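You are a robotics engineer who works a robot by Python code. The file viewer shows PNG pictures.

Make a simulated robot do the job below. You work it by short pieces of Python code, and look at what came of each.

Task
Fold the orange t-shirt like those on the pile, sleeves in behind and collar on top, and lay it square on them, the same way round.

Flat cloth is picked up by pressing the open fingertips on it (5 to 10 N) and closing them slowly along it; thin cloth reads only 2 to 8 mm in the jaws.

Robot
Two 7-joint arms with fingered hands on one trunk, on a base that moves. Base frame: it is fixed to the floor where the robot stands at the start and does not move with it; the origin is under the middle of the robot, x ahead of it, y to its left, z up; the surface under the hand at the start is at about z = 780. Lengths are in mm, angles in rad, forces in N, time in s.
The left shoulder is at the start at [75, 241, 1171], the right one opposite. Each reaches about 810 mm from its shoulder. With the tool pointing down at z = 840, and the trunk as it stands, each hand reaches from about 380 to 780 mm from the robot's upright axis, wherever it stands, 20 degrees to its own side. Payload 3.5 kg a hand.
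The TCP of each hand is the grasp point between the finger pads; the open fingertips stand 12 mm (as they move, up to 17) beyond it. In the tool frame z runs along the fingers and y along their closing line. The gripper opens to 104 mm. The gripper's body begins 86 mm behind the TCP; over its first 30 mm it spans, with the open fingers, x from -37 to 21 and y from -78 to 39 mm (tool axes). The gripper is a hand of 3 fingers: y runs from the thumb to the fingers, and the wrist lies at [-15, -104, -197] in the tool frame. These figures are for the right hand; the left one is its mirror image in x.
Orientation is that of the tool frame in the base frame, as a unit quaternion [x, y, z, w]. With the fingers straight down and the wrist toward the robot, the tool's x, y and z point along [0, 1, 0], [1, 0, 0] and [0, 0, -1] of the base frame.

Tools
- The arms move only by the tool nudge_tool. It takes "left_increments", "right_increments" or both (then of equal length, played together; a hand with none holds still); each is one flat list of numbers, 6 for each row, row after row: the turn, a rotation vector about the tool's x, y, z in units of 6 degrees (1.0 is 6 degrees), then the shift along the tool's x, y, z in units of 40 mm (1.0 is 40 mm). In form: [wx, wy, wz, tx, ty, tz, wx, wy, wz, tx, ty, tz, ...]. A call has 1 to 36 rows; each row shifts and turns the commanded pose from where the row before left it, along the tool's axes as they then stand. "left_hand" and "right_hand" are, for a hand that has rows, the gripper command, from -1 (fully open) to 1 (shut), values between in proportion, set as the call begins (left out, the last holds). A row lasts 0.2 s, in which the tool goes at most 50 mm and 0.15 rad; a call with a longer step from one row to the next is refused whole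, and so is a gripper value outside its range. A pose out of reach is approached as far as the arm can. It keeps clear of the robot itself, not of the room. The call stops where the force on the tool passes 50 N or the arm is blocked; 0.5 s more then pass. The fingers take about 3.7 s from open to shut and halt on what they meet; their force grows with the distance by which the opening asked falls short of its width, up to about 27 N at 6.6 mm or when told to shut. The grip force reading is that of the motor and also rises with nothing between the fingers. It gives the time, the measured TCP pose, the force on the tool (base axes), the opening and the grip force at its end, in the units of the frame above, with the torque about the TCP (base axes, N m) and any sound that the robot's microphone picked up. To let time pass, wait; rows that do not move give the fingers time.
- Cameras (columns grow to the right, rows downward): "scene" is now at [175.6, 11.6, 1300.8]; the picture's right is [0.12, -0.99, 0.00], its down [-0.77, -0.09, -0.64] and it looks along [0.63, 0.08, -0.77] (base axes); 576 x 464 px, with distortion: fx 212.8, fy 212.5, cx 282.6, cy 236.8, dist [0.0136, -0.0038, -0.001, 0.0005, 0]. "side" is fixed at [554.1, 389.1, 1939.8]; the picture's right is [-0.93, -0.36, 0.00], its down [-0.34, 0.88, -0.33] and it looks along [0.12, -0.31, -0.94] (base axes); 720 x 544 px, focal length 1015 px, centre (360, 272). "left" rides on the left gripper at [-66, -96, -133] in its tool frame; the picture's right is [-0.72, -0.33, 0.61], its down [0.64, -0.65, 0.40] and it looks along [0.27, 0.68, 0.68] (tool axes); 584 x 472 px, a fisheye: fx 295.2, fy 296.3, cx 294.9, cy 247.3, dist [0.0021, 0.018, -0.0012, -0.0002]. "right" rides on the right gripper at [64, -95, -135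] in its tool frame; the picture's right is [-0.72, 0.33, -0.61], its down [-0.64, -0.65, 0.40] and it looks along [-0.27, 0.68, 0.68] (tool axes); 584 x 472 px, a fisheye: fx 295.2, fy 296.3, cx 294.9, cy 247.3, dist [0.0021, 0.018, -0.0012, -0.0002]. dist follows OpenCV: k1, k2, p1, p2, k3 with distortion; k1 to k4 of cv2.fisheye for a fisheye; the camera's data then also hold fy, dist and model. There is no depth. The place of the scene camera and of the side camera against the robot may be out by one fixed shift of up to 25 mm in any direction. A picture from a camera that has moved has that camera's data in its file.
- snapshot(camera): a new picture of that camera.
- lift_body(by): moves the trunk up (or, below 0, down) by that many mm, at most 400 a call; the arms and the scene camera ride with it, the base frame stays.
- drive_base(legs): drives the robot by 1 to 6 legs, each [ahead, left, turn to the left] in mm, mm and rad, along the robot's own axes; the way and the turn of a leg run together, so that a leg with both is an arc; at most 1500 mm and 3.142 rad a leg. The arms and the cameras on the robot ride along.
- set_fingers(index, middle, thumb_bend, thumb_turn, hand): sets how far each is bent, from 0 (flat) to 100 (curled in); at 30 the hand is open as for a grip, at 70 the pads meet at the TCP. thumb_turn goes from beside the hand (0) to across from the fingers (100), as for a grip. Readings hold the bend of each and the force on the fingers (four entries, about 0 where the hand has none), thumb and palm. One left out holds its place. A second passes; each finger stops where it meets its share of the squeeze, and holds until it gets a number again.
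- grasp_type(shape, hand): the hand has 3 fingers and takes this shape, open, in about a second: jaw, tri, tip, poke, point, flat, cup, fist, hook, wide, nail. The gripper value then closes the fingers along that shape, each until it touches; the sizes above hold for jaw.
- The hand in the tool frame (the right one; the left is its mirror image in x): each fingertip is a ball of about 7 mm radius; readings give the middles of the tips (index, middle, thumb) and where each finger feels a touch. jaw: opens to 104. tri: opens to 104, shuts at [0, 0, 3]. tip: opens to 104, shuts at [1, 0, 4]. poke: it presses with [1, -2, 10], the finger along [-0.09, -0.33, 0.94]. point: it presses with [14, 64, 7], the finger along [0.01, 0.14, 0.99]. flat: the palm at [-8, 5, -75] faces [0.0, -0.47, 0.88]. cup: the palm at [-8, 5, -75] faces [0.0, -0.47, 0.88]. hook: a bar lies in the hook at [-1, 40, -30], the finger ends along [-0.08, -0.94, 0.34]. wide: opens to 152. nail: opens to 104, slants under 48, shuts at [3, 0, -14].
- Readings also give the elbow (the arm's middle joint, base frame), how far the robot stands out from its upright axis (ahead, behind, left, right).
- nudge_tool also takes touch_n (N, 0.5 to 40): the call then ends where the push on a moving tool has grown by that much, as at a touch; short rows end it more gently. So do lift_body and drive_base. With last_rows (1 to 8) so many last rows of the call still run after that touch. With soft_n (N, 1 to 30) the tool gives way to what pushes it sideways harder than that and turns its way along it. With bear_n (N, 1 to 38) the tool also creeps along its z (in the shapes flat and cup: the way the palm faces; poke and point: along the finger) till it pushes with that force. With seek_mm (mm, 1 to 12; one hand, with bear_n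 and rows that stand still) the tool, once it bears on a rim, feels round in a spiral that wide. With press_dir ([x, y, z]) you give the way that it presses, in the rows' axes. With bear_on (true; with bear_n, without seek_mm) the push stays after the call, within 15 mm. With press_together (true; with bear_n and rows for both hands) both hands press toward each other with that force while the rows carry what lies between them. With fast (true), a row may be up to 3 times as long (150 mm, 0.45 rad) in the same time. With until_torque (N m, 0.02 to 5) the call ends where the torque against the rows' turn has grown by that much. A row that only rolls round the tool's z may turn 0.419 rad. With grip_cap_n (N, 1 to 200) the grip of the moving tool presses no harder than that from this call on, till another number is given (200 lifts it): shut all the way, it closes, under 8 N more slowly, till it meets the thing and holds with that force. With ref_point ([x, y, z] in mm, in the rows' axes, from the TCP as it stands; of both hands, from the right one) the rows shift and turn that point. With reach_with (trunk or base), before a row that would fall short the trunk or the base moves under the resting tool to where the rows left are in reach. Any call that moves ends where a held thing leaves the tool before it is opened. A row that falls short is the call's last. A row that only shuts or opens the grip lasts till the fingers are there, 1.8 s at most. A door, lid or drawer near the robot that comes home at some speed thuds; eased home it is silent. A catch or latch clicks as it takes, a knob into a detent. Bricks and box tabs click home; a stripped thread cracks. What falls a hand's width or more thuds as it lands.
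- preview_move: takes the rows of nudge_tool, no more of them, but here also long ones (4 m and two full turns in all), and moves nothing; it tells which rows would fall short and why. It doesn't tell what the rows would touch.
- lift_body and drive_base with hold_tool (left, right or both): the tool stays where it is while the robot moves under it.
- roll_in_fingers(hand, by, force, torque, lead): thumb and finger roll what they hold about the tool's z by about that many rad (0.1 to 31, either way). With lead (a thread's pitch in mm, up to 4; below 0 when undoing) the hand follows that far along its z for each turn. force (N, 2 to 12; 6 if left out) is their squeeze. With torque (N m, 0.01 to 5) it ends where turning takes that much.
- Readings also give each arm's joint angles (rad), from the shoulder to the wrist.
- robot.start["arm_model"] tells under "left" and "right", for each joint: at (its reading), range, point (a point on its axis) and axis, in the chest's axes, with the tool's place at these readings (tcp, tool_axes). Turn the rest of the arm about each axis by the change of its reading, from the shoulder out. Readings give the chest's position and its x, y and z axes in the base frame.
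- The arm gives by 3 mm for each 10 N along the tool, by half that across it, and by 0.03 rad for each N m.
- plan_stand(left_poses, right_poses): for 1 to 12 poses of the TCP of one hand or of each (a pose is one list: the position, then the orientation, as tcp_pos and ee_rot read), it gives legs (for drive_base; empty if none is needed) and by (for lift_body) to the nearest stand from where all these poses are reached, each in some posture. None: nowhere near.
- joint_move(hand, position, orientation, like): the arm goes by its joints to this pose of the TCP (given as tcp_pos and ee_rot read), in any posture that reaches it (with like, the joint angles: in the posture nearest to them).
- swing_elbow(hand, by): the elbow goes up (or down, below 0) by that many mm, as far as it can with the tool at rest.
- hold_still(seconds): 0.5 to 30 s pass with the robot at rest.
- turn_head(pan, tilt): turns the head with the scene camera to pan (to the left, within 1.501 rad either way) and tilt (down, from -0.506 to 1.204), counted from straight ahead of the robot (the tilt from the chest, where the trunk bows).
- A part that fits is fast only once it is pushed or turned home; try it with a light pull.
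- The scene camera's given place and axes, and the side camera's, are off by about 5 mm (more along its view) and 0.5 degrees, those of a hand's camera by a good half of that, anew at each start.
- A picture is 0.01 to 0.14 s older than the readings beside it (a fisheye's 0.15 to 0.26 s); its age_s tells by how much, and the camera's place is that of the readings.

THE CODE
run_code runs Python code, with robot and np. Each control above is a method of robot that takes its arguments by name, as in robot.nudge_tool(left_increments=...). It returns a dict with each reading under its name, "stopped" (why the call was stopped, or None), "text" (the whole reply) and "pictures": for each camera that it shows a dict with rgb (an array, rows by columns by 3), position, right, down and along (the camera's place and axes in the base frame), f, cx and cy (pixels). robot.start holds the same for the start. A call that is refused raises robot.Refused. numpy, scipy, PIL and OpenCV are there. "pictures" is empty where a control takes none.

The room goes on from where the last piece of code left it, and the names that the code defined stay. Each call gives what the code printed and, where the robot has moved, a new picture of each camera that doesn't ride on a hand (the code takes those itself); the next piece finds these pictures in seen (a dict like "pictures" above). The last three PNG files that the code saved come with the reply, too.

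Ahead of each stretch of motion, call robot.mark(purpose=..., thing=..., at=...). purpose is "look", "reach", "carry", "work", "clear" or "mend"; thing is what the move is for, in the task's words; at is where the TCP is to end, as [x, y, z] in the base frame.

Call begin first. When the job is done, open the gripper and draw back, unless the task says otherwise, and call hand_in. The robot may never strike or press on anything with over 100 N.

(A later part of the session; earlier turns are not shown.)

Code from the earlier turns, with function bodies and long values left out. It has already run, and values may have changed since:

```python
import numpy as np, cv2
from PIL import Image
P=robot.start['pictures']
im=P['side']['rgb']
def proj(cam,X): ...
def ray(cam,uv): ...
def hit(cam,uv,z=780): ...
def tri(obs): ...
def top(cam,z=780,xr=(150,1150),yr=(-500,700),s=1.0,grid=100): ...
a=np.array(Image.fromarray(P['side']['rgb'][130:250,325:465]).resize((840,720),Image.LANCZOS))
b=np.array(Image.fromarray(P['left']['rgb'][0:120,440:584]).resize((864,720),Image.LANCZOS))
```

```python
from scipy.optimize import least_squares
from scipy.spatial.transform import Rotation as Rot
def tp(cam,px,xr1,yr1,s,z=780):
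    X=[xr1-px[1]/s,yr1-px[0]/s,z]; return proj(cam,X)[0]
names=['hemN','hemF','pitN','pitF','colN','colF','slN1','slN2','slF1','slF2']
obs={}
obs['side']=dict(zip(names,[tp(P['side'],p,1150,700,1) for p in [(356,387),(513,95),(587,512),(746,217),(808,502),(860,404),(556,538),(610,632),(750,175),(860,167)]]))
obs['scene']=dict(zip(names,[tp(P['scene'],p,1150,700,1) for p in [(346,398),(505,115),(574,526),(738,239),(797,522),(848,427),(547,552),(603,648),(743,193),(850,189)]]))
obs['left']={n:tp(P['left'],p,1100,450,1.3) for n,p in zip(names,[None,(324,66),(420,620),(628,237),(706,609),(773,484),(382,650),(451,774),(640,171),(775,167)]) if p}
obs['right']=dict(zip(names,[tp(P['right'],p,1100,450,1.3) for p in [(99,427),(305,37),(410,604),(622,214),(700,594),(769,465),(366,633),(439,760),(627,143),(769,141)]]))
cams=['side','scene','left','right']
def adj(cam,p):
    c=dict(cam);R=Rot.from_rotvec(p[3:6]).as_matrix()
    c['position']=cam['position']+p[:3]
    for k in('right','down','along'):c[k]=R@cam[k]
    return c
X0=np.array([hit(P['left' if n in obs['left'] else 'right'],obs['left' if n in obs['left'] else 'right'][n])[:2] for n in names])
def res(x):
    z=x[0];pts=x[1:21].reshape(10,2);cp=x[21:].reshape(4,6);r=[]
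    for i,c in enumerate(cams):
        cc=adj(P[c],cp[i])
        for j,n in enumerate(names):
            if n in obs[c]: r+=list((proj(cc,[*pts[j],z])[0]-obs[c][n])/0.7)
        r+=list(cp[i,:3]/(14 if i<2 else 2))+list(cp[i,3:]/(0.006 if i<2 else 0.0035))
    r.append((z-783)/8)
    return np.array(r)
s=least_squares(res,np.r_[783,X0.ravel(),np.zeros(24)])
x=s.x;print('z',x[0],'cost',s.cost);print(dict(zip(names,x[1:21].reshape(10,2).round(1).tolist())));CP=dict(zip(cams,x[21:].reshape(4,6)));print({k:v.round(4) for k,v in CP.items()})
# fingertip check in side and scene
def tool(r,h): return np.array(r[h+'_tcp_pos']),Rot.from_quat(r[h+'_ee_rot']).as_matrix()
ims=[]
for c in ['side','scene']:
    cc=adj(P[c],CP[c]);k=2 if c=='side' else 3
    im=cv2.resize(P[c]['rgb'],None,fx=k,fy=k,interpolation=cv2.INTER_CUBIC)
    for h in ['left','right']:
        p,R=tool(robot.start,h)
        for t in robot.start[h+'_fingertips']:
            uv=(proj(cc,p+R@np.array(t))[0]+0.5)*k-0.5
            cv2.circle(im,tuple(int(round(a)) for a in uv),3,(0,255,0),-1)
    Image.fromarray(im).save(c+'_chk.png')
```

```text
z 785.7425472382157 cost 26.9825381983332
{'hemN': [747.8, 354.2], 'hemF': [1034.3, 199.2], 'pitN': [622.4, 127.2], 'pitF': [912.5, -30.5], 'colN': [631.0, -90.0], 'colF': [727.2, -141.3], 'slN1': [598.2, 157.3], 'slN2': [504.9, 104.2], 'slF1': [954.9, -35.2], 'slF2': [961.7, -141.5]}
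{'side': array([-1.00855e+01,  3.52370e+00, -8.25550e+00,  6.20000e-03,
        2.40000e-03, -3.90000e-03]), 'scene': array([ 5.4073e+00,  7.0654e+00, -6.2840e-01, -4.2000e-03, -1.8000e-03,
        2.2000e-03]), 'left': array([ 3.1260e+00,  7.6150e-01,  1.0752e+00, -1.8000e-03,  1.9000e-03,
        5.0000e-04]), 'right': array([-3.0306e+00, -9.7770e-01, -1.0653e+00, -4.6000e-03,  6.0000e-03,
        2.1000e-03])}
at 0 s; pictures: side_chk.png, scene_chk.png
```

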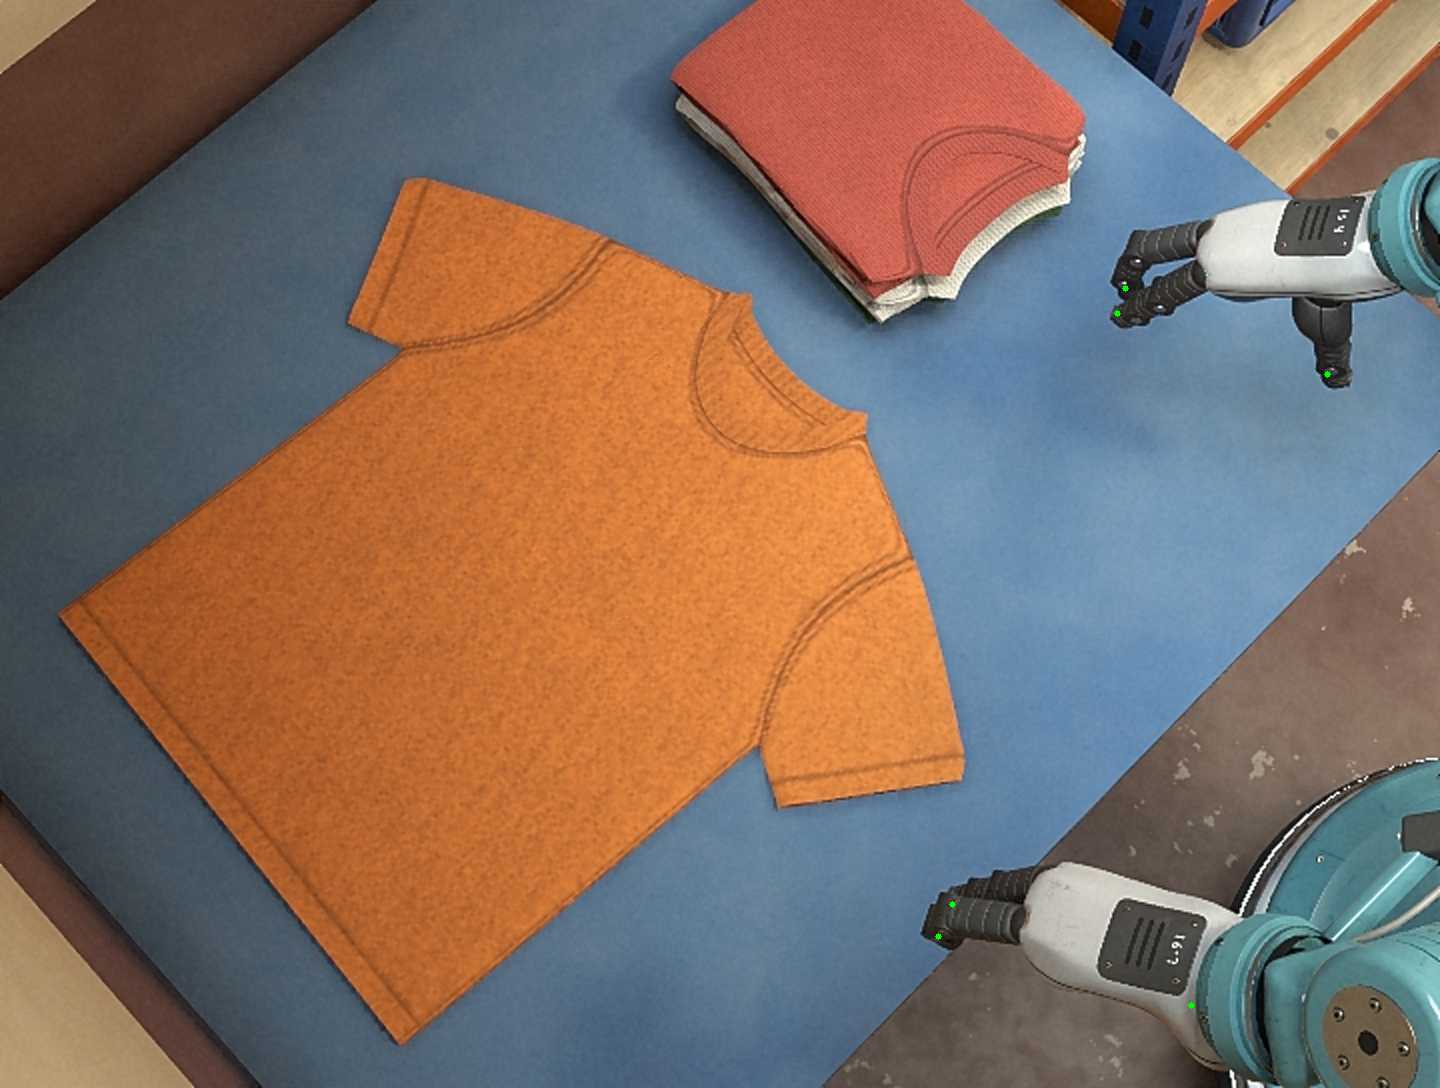

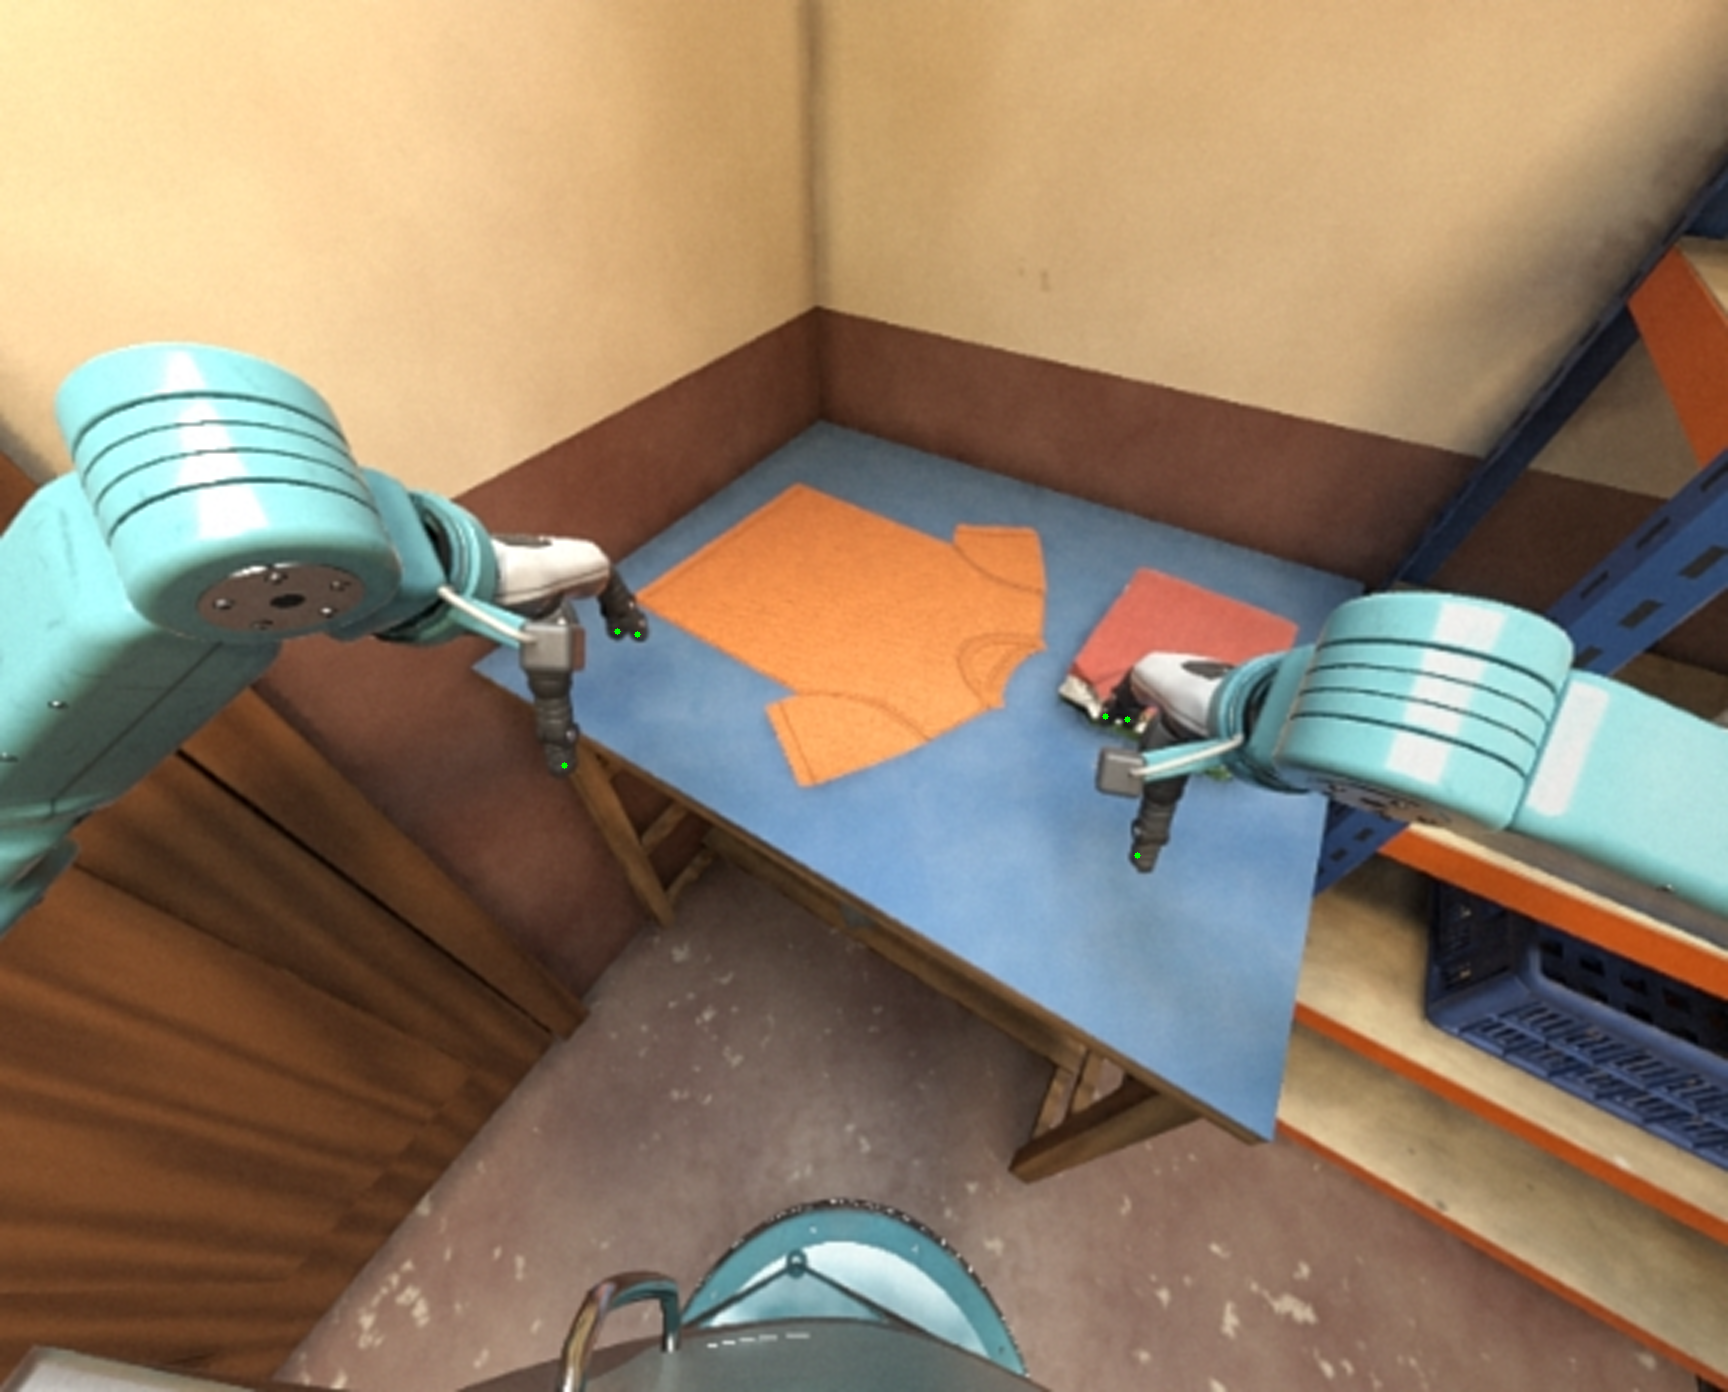

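```python
PTS=dict(zip(names,x[1:21].reshape(10,2)))
SIDE0=adj(P['side'],CP['side']);SC0=adj(P['scene'],CP['scene']);L0=adj(P['left'],CP['left']);R0=adj(P['right'],CP['right'])
def d3(p,k): return ((p[0]+.5)/k-.5,(p[1]+.5)/k-.5)
for n,p in dict(nl=(473,668),nr=(1273,1138),fl=(822,421),fr=(1365,583)).items(): print(n,hit(SC0,d3(p,3),780).round(0))
e1=hit(SIDE0,d3((822,1087),2),780);e2=hit(SIDE0,d3((1439,452),2),780);print(e1,e2)
TH=-np.arctan2((e1-e2)[0],(e1-e2)[1]);print(np.degrees(TH))
V=np.array([np.cos(TH),np.sin(TH),0]);U=np.array([-np.sin(TH),np.cos(TH),0]);Z=np.array([0,0,1.])
def toT(p): p=np.array(p,float);return np.array([p[:2]@V[:2],p[:2]@U[:2]]+list(p[2:]))
def frT(v,u,z=0): return v*V+u*U+z*Z
print('edge',toT(e1),toT(e2))
for n,p in dict(nl=(473,668),nr=(1273,1138),fl=(822,421),fr=(1365,583)).items(): print(n,toT(hit(SC0,d3(p,3),780)).round(0))
for n in names: print(n,toT(PTS[n]).round(1))
def topT(cam,z=783,vr=(300,1100),ur=(-200,750),s=1.3,grid=50,pts=()):
    xs=vr[1]-np.arange(int((vr[1]-vr[0])*s))/s;ys=ur[1]-np.arange(int((ur[1]-ur[0])*s))/s
    Xg,Yg=np.meshgrid(xs,ys,indexing='ij')
    W=Xg.ravel()[:,None]*V+Yg.ravel()[:,None]*U+z*Z
    uv=proj(cam,W).reshape(*Xg.shape,2).astype(np.float32)
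    o=cv2.remap(np.ascontiguousarray(cam['rgb']),uv[...,0],uv[...,1],cv2.INTER_CUBIC)
    if grid:
        g=o.copy()
        for a in range(int(np.ceil(vr[0]/grid))*grid,vr[1]+1,grid):
            r=int((vr[1]-a)*s);cv2.line(g,(0,r),(o.shape[1],r),(255,255,255),1)
        for a in range(int(np.ceil(ur[0]/grid))*grid,ur[1]+1,grid):
            c=int((ur[1]-a)*s);cv2.line(g,(c,0),(c,o.shape[0]),(255,255,255),1)
        o=cv2.addWeighted(o,.7,g,.3,0)
        for a in range(int(np.ceil(vr[0]/grid))*grid,vr[1]+1,grid): cv2.putText(o,str(a),(2,int((vr[1]-a)*s)-2),0,0.45,(255,255,0),1)
        for a in range(int(np.ceil(ur[0]/grid))*grid,ur[1]+1,grid): cv2.putText(o,str(a),(int((ur[1]-a)*s)+2,12),0,0.45,(255,255,0),1)
    for p in pts: cv2.circle(o,(int((ur[1]-p[1])*s),int((vr[1]-p[0])*s)),3,(0,255,0),-1)
    return o
Image.fromarray(topT(SIDE0,785)).save('T_side.png')
# pile triangulation
def sp(p): return (300+(p[0]+.5)/5-.5,(p[1]+.5)/5-.5)
def lp(p): return (440+(p[0]-840+.5)/6-.5,(p[1]+.5)/6-.5)
for n,a,b in [('red far left',(180,197),(898,110)),('red collar L',(875,688),(1322,378)),('red sh L',(680,703),(1122,360)),('white collar L',(890,748),(1337,460)),('white corner',(705,805),(1175,490)),('white collar R',(1175,505),(1655,352)),('front seam',(830,345),(1330,188))]:
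    X,e=tri([(SIDE0,sp(a)),(L0,lp(b))]);print(n,toT(X).round(1),np.round(e,1))
X,e=tri([(SIDE0,sp((180,197))),(SC0,d3((1140,568),3))]);print(toT(X),e)
# wall
for n,p in dict(band_corner=(817,307)).items(): print(n,[toT(hit(SC0,d3(p,3),z)).round(0) for z in (950,1000,1050)])
```

```text
nl [616. 492. 780.]
nr [ 271. -262.  780.]
fl [1233.  194.  780.]
fr [ 900. -549.  780.]
[521.9624448  293.41253818 780.        ] [ 297.44850995 -193.33038559  780.        ]
-24.76187893393279
edge [351.07605717 485.0580516  780.        ] [351.07605717 -50.96916858 780.        ]
nl [353. 705. 780.]
nr [ 356. -124.  780.]
fl [1038.  693.  780.]
fr [1047. -122.  780.]
hemN [530.7 634.9]
hemF [855.7 614.1]
pitN [511.9 376.2]
pitF [841.3 354.5]
colN [610.7 182.6]
colF [719.5 176.2]
slN1 [477.3 393.4]
slN2 [414.8 306.1]
slF1 [881.9 368. ]
slF2 [932.6 274.3]
red far left [841.1 124.3 836.8] [0.6 0.6]
red collar L [629.5  95.8 828.2] [0.5 0.5]
red sh L [657.3 137.4 836.3] [1.2 1.2]
white collar L [620.9  98.3 809.8] [0.8 0.8]
white corner [644.2 137.4 801. ] [0.2 0.2]
white collar R [617.4  -1.8 809. ] [0.3 0.3]
front seam [700.5  42.4 834.3] [3.3 3.3]
[841.70313317 123.79761254 837.16534852] [np.float64(1.3523984001507565), np.float64(1.3523984001505405)]
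band_corner [array([1035.,  694.,  950.]), array([ 910.,  608., 1000.]), array([ 784.,  523., 1050.])]
at 0 s; pictures: T_side.png
```

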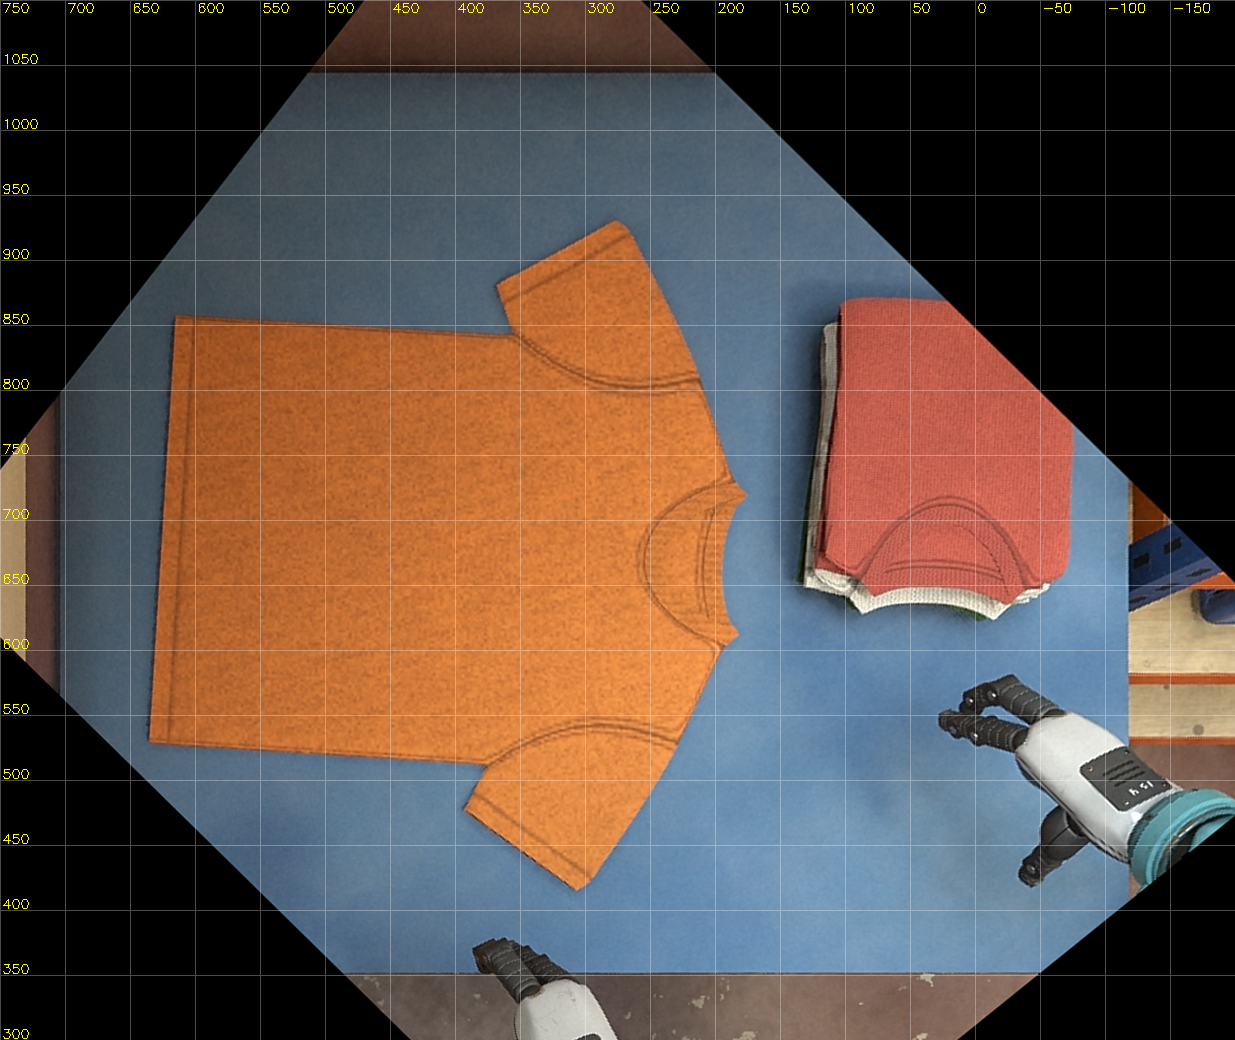

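```python
a=topT(SIDE0,835,vr=(580,900),ur=(-120,200),s=3,grid=20)
b=topT(SC0,835,vr=(580,900),ur=(-120,200),s=3,grid=20)
Image.fromarray(np.hstack([a,b])).save('pile.png')
def Rdown(yaw,pitch=0,roll=0):
    # yaw (deg, table frame) of the closing line y; pitch>0: fingers lean along +y (away from wrist); roll about y
    a=np.radians(yaw);y=np.cos(a)*V+np.sin(a)*U;z=-Z;xx=np.cross(y,z)
    R=np.stack([xx,y,z],1)
    return R@Rot.from_rotvec([-np.radians(pitch),0,0]).as_matrix()@Rot.from_rotvec([0,np.radians(roll),0]).as_matrix()
print(Rdown(24.76).round(3));print(Rdown(24.76,30).round(3))
def pose(v,u,z,yaw,pitch=0,roll=0): return list(frT(v,u,z))+list(Rot.from_matrix(Rdown(yaw,pitch,roll)).as_quat())
for nm,l,r in [('near',[pose(600,610,795,0),pose(600,610,980,0)],[pose(577,235,795,0),pose(577,235,980,0)]),
               ('far',[pose(785,600,795,0),pose(785,600,980,0)],[pose(762,222,795,0),pose(762,222,980,0)]),
               ('pile',[pose(835,130,850,-20),pose(640,130,1070,-20)],[pose(835,-40,850,20),pose(640,-40,1070,20)])]:
    try:
        o=robot.plan_stand(left_poses=l,right_poses=r);print(nm,o)
    except Exception as e: print(nm,'ERR',e)
```

```text
[[ 0.  1.  0.]
 [ 1. -0.  0.]
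 [ 0.  0. -1.]]
[[ 0.     0.866  0.5  ]
 [ 1.    -0.    -0.   ]
 [ 0.     0.5   -0.866]]
near {'stopped': None, 'text': 'legs: [[150.0, 75.0, 0.0]]\nby: -100.0', 'legs': [[150.0, 75.0, 0.0]], 'by': -100.0, 'pictures': {}}
far {'stopped': None, 'text': 'legs: [[300.0, 75.0, 0.0], [0.0, 0.0, -0.262]]\nby: 0.0', 'legs': [[300.0, 75.0, 0.0], [0.0, 0.0, -0.262]], 'by': 0.0, 'pictures': {}}
pile {'stopped': None, 'text': 'legs: [[300.0, 75.0, 0.0], [0.0, 0.0, -0.524]]\nby: 0.0', 'legs': [[300.0, 75.0, 0.0], [0.0, 0.0, -0.524]], 'by': 0.0, 'pictures': {}}
at 0 s; pictures: scene, side, pile.png
```

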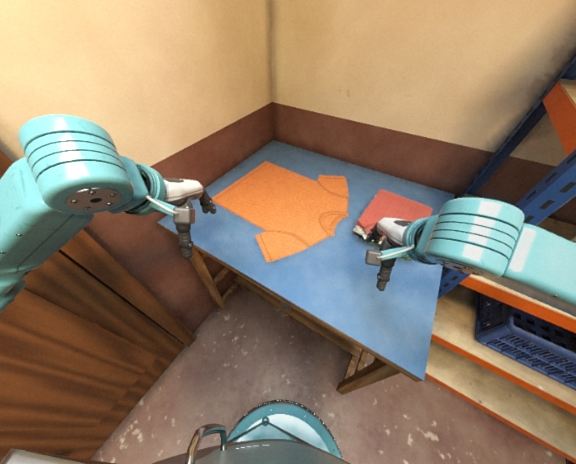

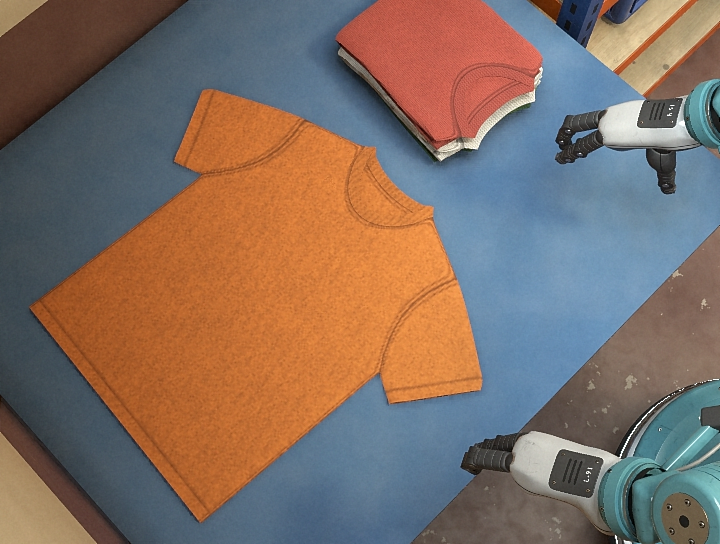

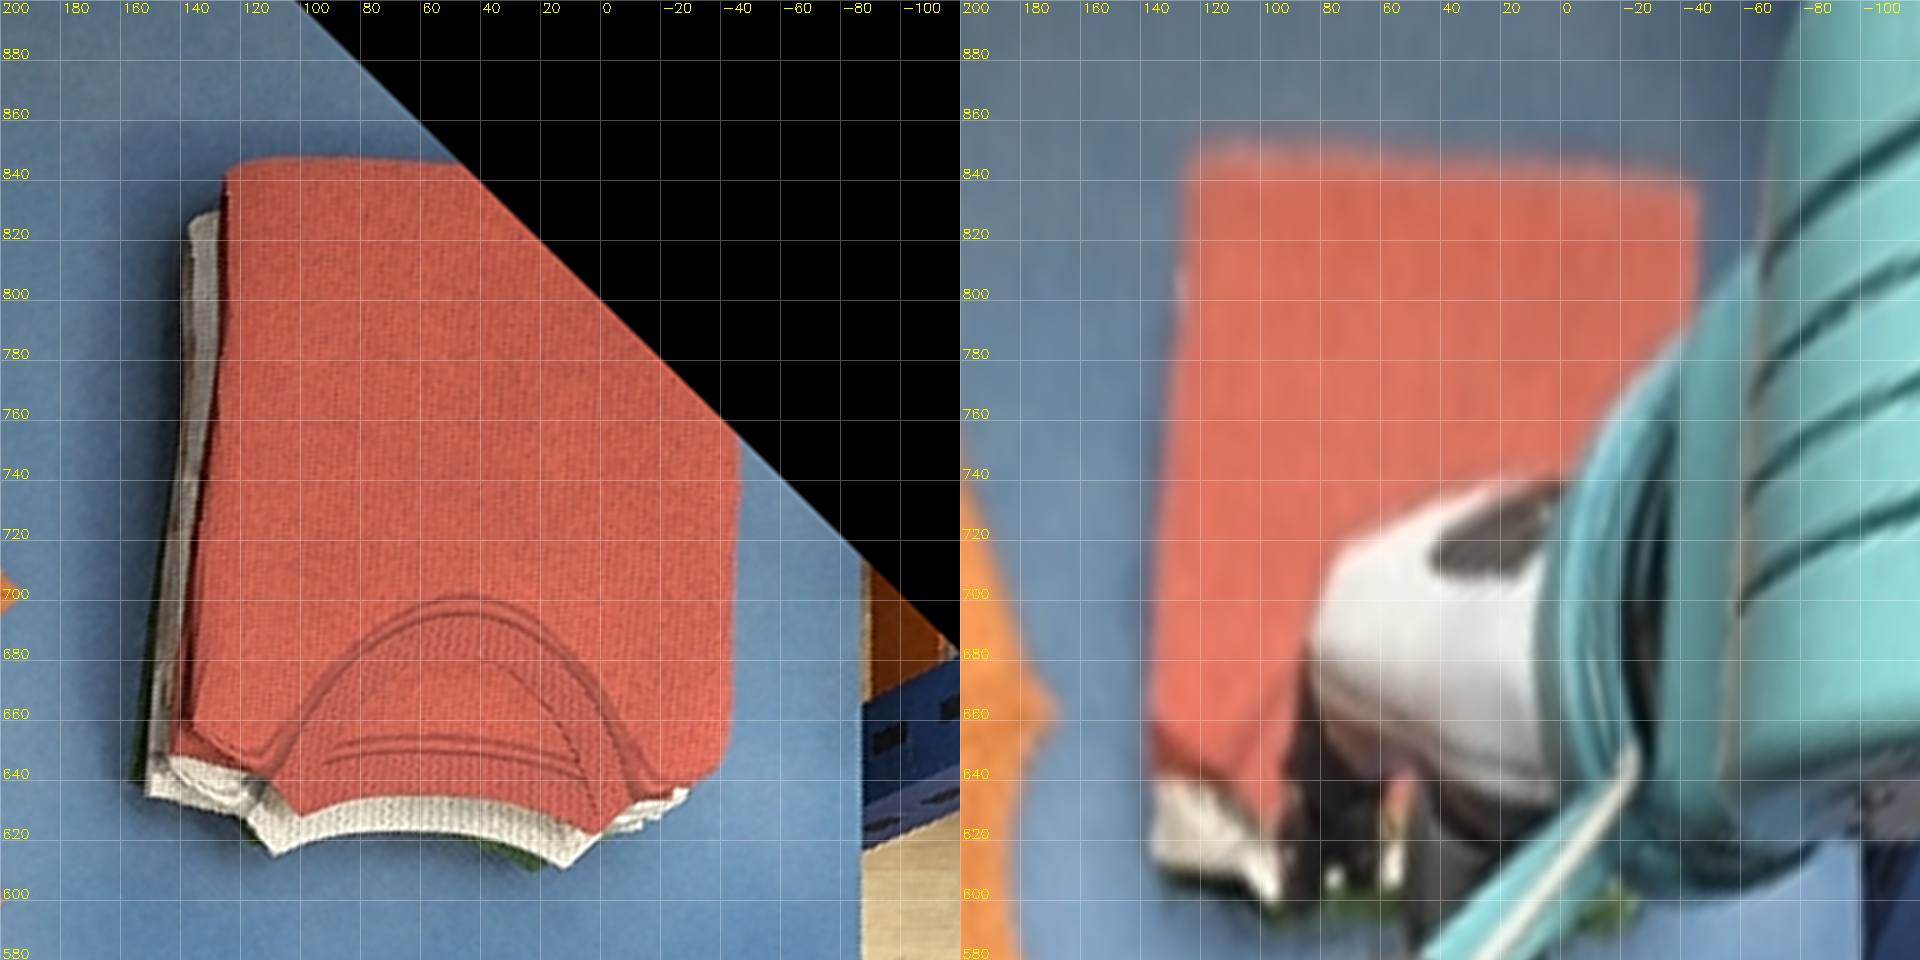

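```python
for n,p in dict(rfoot=(1022,1178),lfoot=(668,922),wallfloor=(585,1005),wallfloor2=(660,915)).items(): print(n,toT(hit(SC0,d3(p,3),0)).round(0))
for z in (100,200,300,400): print('base front',z,hit(SC0,d3((835,1198),3),z).round(0), hit(SIDE0,d3((1235,910),2),z).round(0), hit(SIDE0,d3((1438,757),2),z).round(0), hit(SIDE0,d3((1310,810),2),z).round(0))
# shelf post: intersect rays with planes u=const
def hitU(cam,uv,u):
    d=ray(cam,uv);t=(u-cam['position']@U)/(d@U);return cam['position']+t*d
for u in (-125,-150,-175,-200):
    print(u,[toT(hitU(SC0,d3(p,3),u)).round(0) for p in [(1727,455),(1545,610),(1316,893),(1727,560),(1610,668)]],[toT(hitU(SIDE0,d3(p,2),u)).round(0) for p in [(1113,47),(1128,0),(1172,95),(1205,0)]])
def rows_to(p0,R0,p1,R1,n):
    out=[];from scipy.spatial.transform import Slerp
    rv=Rot.from_matrix(R0.T@R1).as_rotvec();R=R0;p=p0
    for i in range(1,n+1):
        Rn=R0@Rot.from_rotvec(rv*i/n).as_matrix();pn=p0+(p1-p0)*i/n
        out+=list(Rot.from_matrix(R.T@Rn).as_rotvec()/np.radians(6))+list(R.T@(pn-p)/40);R,p=Rn,pn
    return out
p,R=tool(robot.start,'right')
o=robot.preview_move(right_increments=rows_to(p,R,frT(577,235,795),Rdown(0),8));print(o)
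p,R=tool(robot.start,'left')
o=robot.preview_move(left_increments=rows_to(p,R,frT(600,600,795),Rdown(0),8));print(o)
Image.fromarray(P['right']['rgb']).resize((1168,944),Image.LANCZOS).save('r.png')
```

```text
rfoot [ 377. -111.    0.]
lfoot [391. 674.   0.]
wallfloor [187. 697.   0.]
wallfloor2 [394. 698.   0.]
base front 100 [228.  40. 100.] [214. -42. 100.] [  78. -244.  100.] [ 175. -154.  100.]
base front 200 [224.  38. 200.] [232. -18. 200.] [ 104. -209.  200.] [ 196. -124.  200.]
base front 300 [220.  37. 300.] [250.   6. 300.] [ 129. -174.  300.] [216. -94. 300.]
base front 400 [216.  35. 400.] [268.  29. 400.] [ 155. -140.  400.] [236. -65. 400.]
-125 [array([ 662., -125., 1129.]), array([ 669., -125., 1019.]), array([ 562., -125.,  782.]), array([ 583., -125., 1114.]), array([ 569., -125., 1053.])] [array([ 683., -125.,  775.]), array([ 683., -125.,  828.]), array([ 632., -125.,  776.]), array([ 634., -125.,  880.])]
-150 [array([ 720., -150., 1110.]), array([ 728., -150.,  986.]), array([ 608., -150.,  723.]), array([ 632., -150., 1092.]), array([ 617., -150., 1024.])] [array([ 696., -150.,  735.]), array([ 696., -150.,  790.]), array([ 642., -150.,  735.]), array([ 645., -150.,  843.])]
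-175 [array([ 778., -175., 1090.]), array([ 787., -175.,  954.]), array([ 655., -175.,  663.]), array([ 681., -175., 1071.]), array([ 664., -175.,  996.])] [array([ 708., -175.,  694.]), array([ 708., -175.,  751.]), array([ 653., -175.,  695.]), array([ 656., -175.,  806.])]
-200 [array([ 836., -200., 1070.]), array([ 846., -200.,  922.]), array([ 701., -200.,  604.]), array([ 730., -200., 1050.]), array([ 712., -200.,  968.])] [array([ 721., -200.,  653.]), array([ 721., -200.,  712.]), array([ 664., -200.,  654.]), array([ 666., -200.,  769.])]
{'stopped': None, 'text': 'every row is in reach\nright fingertips at the last pose, as now bent (base frame): [[677.0, -47.0, 792.0], [671.0, -63.0, 791.0], [568.0, -3.0, 793.0]]', 'every row is in reach': '', 'right fingertips at the last pose, as now bent (base frame)': [[677.0, -47.0, 792.0], [671.0, -63.0, 791.0], [568.0, -3.0, 793.0]], 'pictures': {}}
{'stopped': None, 'text': 'left hand would fall short: row 7, 8 (row 7: the arm is stretched; short by 29.0 mm and 0.035 rad; the last pose is in reach with the trunk moved by -200.0 mm; with reach_with the robot looks for a place from which the rows are in reach)\nleft fingertips at the last pose, as now bent (base frame): [[846.0, 264.0, 791.0], [854.0, 279.0, 790.0], [742.0, 318.0, 793.0]]', 'left hand would fall short': 'row 7, 8 (row 7: the arm is stretched; short by 29.0 mm and 0.035 rad; the last pose is in reach with the trunk moved by -200.0 mm; with reach_with the robot looks for a place from which the rows are in reach)', 'left fingertips at the last pose, as now bent (base frame)': [[846.0, 264.0, 791.0], [854.0, 279.0, 790.0], [742.0, 318.0, 793.0]], 'pictures': {}}
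at 0 s; pictures: scene, side, r.png
```

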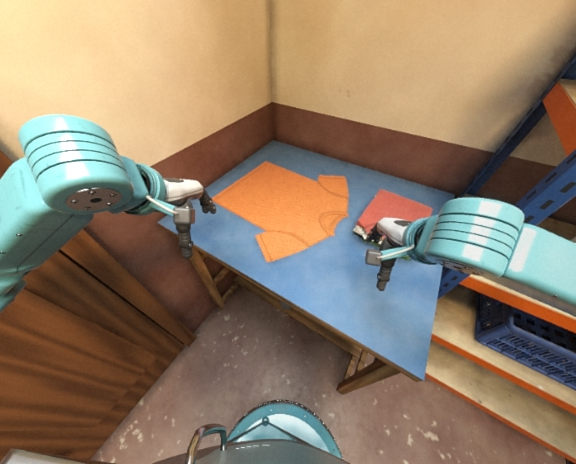

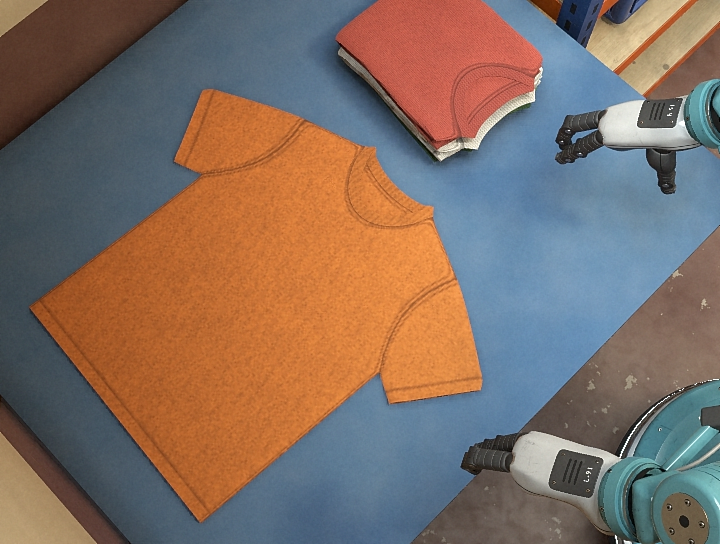

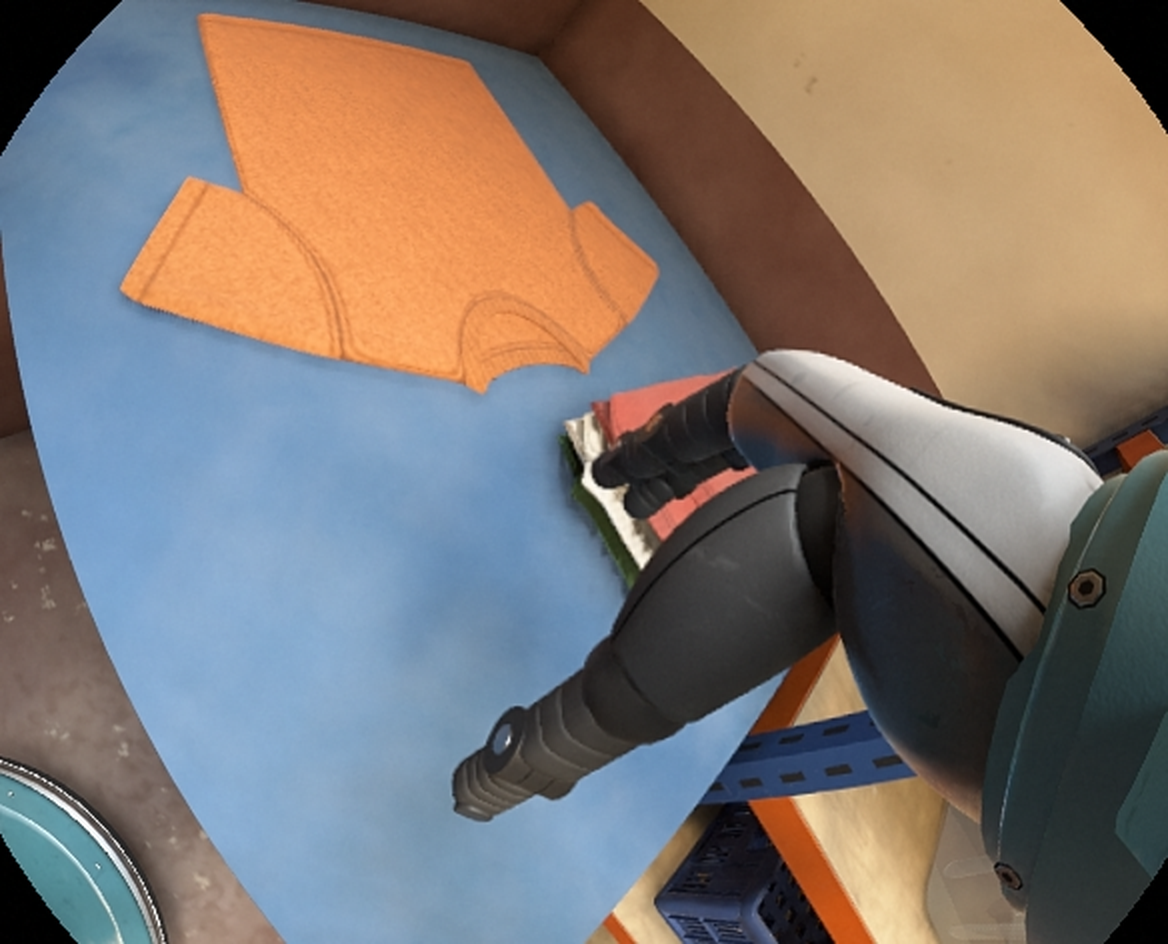

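```python
AM=robot.start['arm_model']
def rotm(a,t):
    K=np.array([[0,-a[2],a[1]],[a[2],0,-a[0]],[-a[1],a[0],0]]);return np.eye(3)+np.sin(t)*K+(1-np.cos(t))*K@K
AMn={h:dict(at=np.array(m['at']),rng=np.array(m['range']),pt=np.array(m['point']),ax=np.array(m['axis'])/np.linalg.norm(m['axis'],axis=1)[:,None],tcp=np.array(m['tcp']),R=Rot.from_matrix(np.array(m['tool_axes']).T).as_matrix()) for h,m in AM.items()}
def fk(h,q):
    m=AMn[h];R=np.eye(3);t=np.zeros(3);pts=[];axs=[]
    for i in range(7):
        p=R@m['pt'][i]+t;a=R@m['ax'][i];pts.append(p);axs.append(a)
        Ri=rotm(a,q[i]-m['at'][i]);R=Ri@R;t=Ri@(t-p)+p
    return R@m['tcp']+t,R@m['R'],np.array(pts),np.array(axs)
def chest(v,u,head,dz=0,bow=0.155,fx=55.6):
    a=np.radians(head)+TH;Rz=Rot.from_rotvec([0,0,a]).as_matrix()
    return frT(v,u,1174+dz)+Rz@[fx,0,0],Rz@Rot.from_rotvec([0,bow,0]).as_matrix()
def ik(h,C,p,R,q0,it=60,center=0.0):
    cp,cR=C;pt=cR.T@(p-cp);Rt=cR.T@R;q=np.array(q0,float);m=AMn[h];lo,hi=m['rng'][:,0]+.03,m['rng'][:,1]-.03
    for k in range(it):
        t,Rr,pts,axs=fk(h,q)
        e=np.r_[(pt-t)/300,Rot.from_matrix(Rt@Rr.T).as_rotvec()]
        if np.linalg.norm(e)<1e-3:break
        J=np.vstack([np.cross(axs,t-pts).T/300,axs.T])
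        w=np.ones(7)
        for _ in range(3):
            Jw=J*w;dq=w*(Jw.T@np.linalg.solve(Jw@Jw.T+2e-3*np.eye(6),e))
            bad=((q+dq>hi)&(dq>0)&(q>hi-1e-3))|((q+dq<lo)&(dq<0)&(q<lo+1e-3))
            if not (bad&(w>0)).any():break
            w[bad]=0
        dq*=min(1,.3/np.abs(dq).max());q=np.clip(q+dq,lo,hi)
    t,Rr,pts,axs=fk(h,q)
    return q,np.linalg.norm(pt-t),np.linalg.norm(Rot.from_matrix(Rt@Rr.T).as_rotvec()),pts@cR.T+cp
def track(h,C,way,q0,n=4,verb=True):
    q=np.array(q0);out=[]
    for w in way:
        q,e,er,pts=ik(h,C,frT(*w[:3]),Rdown(*w[3:]),q)
        out.append((q,e,er,pts))
        if verb:print(h[0],w,'err %.0f %.2f'%(e,er),'q',q.round(2),'elb',toT(pts[3]).round(0),'wr',toT(pts[5]).round(0))
    return out
Q0={h:np.array(robot.start[h+'_joint angles']) for h in('left','right')}
for st in [(150,130,22,0),(170,170,15,0),(170,150,20,-60)]:
    C=chest(*st);print('STAND',st)
    track('left',C,[(520,480,950,10),(605,595,880,0),(605,595,795,0),(620,595,980,0),(430,580,800,0),(600,580,795,0),(430,580,970,0)],Q0['left'])
    track('right',C,[(560,150,920,10),(582,235,880,0),(582,235,795,0),(600,235,980,0),(430,220,800,0),(600,220,795,0),(430,220,970,0)],Q0['right'])
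```

```text
STAND (150, 130, 22, 0)
l (520, 480, 950, 10) err 0 0.00 q [ 0.91  0.76 -0.69  2.26  0.74 -1.65  0.78] elb [ 217.  628. 1018.] wr [ 414.  477. 1147.]
l (605, 595, 880, 0) err 0 0.00 q [ 0.95  0.75 -0.7   1.6   0.92 -1.18  0.16] elb [ 227.  627. 1022.] wr [ 500.  610. 1077.]
l (605, 595, 795, 0) err 0 0.00 q [ 0.83  0.69 -0.74  1.46  0.86 -0.99  0.1 ] elb [220. 610. 994.] wr [500. 610. 992.]
l (620, 595, 980, 0) err 0 0.00 q [ 1.17  0.71 -0.67  1.59  1.   -1.4   0.17] elb [ 261.  632. 1062.] wr [ 515.  610. 1177.]
l (430, 580, 800, 0) err 0 0.00 q [ 0.26  1.23 -0.55  2.1   0.79 -0.79  0.44] elb [  59.  654. 1060.] wr [325. 595. 997.]
l (600, 580, 795, 0) err 0 0.00 q [ 0.78  0.68 -0.7   1.52  0.8  -1.02  0.13] elb [216. 604. 984.] wr [495. 595. 992.]
l (430, 580, 970, 0) err 0 0.00 q [ 0.5   1.42 -0.28  2.3   1.25 -1.12  0.43] elb [  59.  673. 1130.] wr [ 326.  595. 1167.]
r (560, 150, 920, 10) err 1 0.00 q [ 1.3   0.66 -1.4   2.48  0.64 -1.98  1.78] elb [ 589. -126. 1070.] wr [ 461.  118. 1117.]
r (582, 235, 880, 0) err 0 0.00 q [ 1.36  0.36 -1.55  2.08  0.63 -1.94  1.96] elb [ 593.  -35. 1067.] wr [ 478.  220. 1077.]
r (582, 235, 795, 0) err 0 0.00 q [ 1.24  0.35 -1.69  1.94  0.46 -1.77  2.  ] elb [ 577.  -39. 1031.] wr [478. 220. 992.]
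r (600, 235, 980, 0) err 0 0.00 q [ 1.64  0.37 -1.46  2.1   0.94 -1.97  1.95] elb [ 611.  -34. 1149.] wr [ 496.  220. 1177.]
r (430, 220, 800, 0) err 0 0.00 q [ 1.42 -0.02 -2.07  2.18  0.75 -1.96  2.68] elb [ 561.   69. 1066.] wr [325. 205. 997.]
r (600, 220, 795, 0) err 0 0.00 q [ 1.62  0.3  -2.09  1.95  0.71 -1.51  2.29] elb [ 605.  -16. 1125.] wr [495. 205. 992.]
r (430, 220, 970, 0) err 0 0.00 q [ 1.91 -0.03 -1.68  2.38  1.39 -1.96  2.76] elb [ 570.   81. 1225.] wr [ 326.  205. 1167.]
STAND (170, 170, 15, 0)
l (520, 480, 950, 10) err 1 0.00 q [ 0.8   0.87 -0.63  2.48  0.72 -1.76  0.97] elb [ 261.  672. 1019.] wr [ 416.  477. 1147.]
l (605, 595, 880, 0) err 0 0.00 q [ 0.73  0.97 -0.6   1.91  0.88 -1.18  0.39] elb [ 235.  684. 1030.] wr [ 500.  610. 1077.]
l (605, 595, 795, 0) err 0 0.00 q [ 0.61  0.9  -0.66  1.77  0.76 -0.98  0.35] elb [ 227.  668. 1001.] wr [501. 610. 992.]
l (620, 595, 980, 0) err 0 0.00 q [ 0.99  0.93 -0.56  1.9   1.01 -1.44  0.38] elb [ 274.  688. 1060.] wr [ 515.  610. 1177.]
l (430, 580, 800, 0) err 0 0.00 q [-0.08  1.55 -0.51  2.32  0.34 -0.63  1.09] elb [ 121.  718. 1144.] wr [326. 595. 997.]
l (600, 580, 795, 0) err 0 0.00 q [ 0.56  0.87 -0.6   1.82  0.71 -1.03  0.37] elb [223. 660. 989.] wr [495. 595. 992.]
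l (430, 580, 970, 0) err 11 0.03 q [ 0.31  2.15 -0.49  2.48  1.17 -0.41  0.86] elb [ 114.  673. 1326.] wr [ 336.  608. 1168.]
r (560, 150, 920, 10) err 10 0.02 q [ 1.24  0.6  -1.36  2.48  0.61 -1.98  1.67] elb [ 572. -125. 1054.] wr [ 469.  128. 1117.]
r (582, 235, 880, 0) err 0 0.00 q [ 1.36  0.32 -1.58  2.15  0.61 -1.93  1.94] elb [ 589.  -37. 1065.] wr [ 478.  220. 1077.]
r (582, 235, 795, 0) err 0 0.00 q [ 1.24  0.32 -1.74  2.    0.43 -1.77  1.97] elb [ 573.  -41. 1029.] wr [478. 220. 992.]
r (600, 235, 980, 0) err 0 0.00 q [ 1.63  0.33 -1.46  2.16  0.94 -1.97  1.93] elb [ 607.  -35. 1146.] wr [ 496.  220. 1177.]
r (430, 220, 800, 0) err 0 0.00 q [ 1.43 -0.08 -2.14  2.25  0.74 -1.96  2.72] elb [ 564.   78. 1070.] wr [325. 205. 997.]
r (600, 220, 795, 0) err 0 0.00 q [ 1.66  0.23 -2.16  2.01  0.69 -1.47  2.32] elb [ 604.   -9. 1136.] wr [495. 205. 992.]
r (430, 220, 970, 0) err 0 0.00 q [ 1.92 -0.09 -1.66  2.46  1.39 -1.96  2.78] elb [ 573.   88. 1226.] wr [ 326.  205. 1167.]
STAND (170, 150, 20, -60)
l (520, 480, 950, 10) err 0 0.00 q [ 1.03  0.76 -0.6   2.38  0.89 -1.88  0.89] elb [272. 651. 981.] wr [ 414.  477. 1147.]
l (605, 595, 880, 0) err 0 0.00 q [ 0.94  0.83 -0.58  1.82  0.95 -1.37  0.27] elb [245. 659. 975.] wr [ 501.  610. 1077.]
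l (605, 595, 795, 0) err 0 0.00 q [ 0.78  0.81 -0.63  1.74  0.85 -1.17  0.23] elb [227. 646. 945.] wr [500. 610. 992.]
l (620, 595, 980, 0) err 0 0.00 q [ 1.21  0.76 -0.57  1.74  1.04 -1.59  0.26] elb [ 290.  658. 1018.] wr [ 515.  610. 1177.]
l (430, 580, 800, 0) err 0 0.00 q [-0.04  1.51 -0.25  2.34  0.8  -0.75  0.7 ] elb [  77.  692. 1081.] wr [326. 595. 997.]
l (600, 580, 795, 0) err 0 0.00 q [ 0.71  0.76 -0.55  1.8   0.79 -1.23  0.23] elb [226. 635. 929.] wr [495. 595. 992.]
l (430, 580, 970, 0) err 0 0.00 q [ 0.23  1.36  0.28  2.41  1.4  -1.39  0.46] elb [  87.  691. 1057.] wr [ 326.  595. 1167.]
r (560, 150, 920, 10) err 18 0.04 q [ 1.61  0.6  -1.41  2.48  1.01 -1.98  1.9 ] elb [ 621.  -98. 1085.] wr [ 476.  138. 1121.]
r (582, 235, 880, 0) err 0 0.00 q [ 1.62  0.34 -1.6   2.21  0.91 -1.95  2.11] elb [ 623.  -19. 1080.] wr [ 478.  220. 1077.]
r (582, 235, 795, 0) err 0 0.00 q [ 1.49  0.33 -1.78  2.13  0.69 -1.82  2.15] elb [ 615.  -20. 1035.] wr [478. 220. 992.]
r (600, 235, 980, 0) err 0 0.00 q [ 1.84  0.37 -1.44  2.15  1.18 -1.98  2.  ] elb [ 623.  -28. 1148.] wr [ 496.  220. 1177.]
r (430, 220, 800, 0) err 0 0.00 q [ 1.64 -0.13 -2.01  2.34  1.03 -1.96  2.87] elb [ 578.  110. 1073.] wr [325. 205. 997.]
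r (600, 220, 795, 0) err 0 0.00 q [ 1.82  0.28 -2.11  2.14  0.87 -1.53  2.36] elb [ 622.   -6. 1125.] wr [495. 205. 992.]
r (430, 220, 970, 0) err 0 0.00 q [ 2.07 -0.04 -1.47  2.41  1.64 -1.98  2.77] elb [ 574.   84. 1215.] wr [ 326.  205. 1167.]
at 0 s; pictures: none, as the robot has not moved
```

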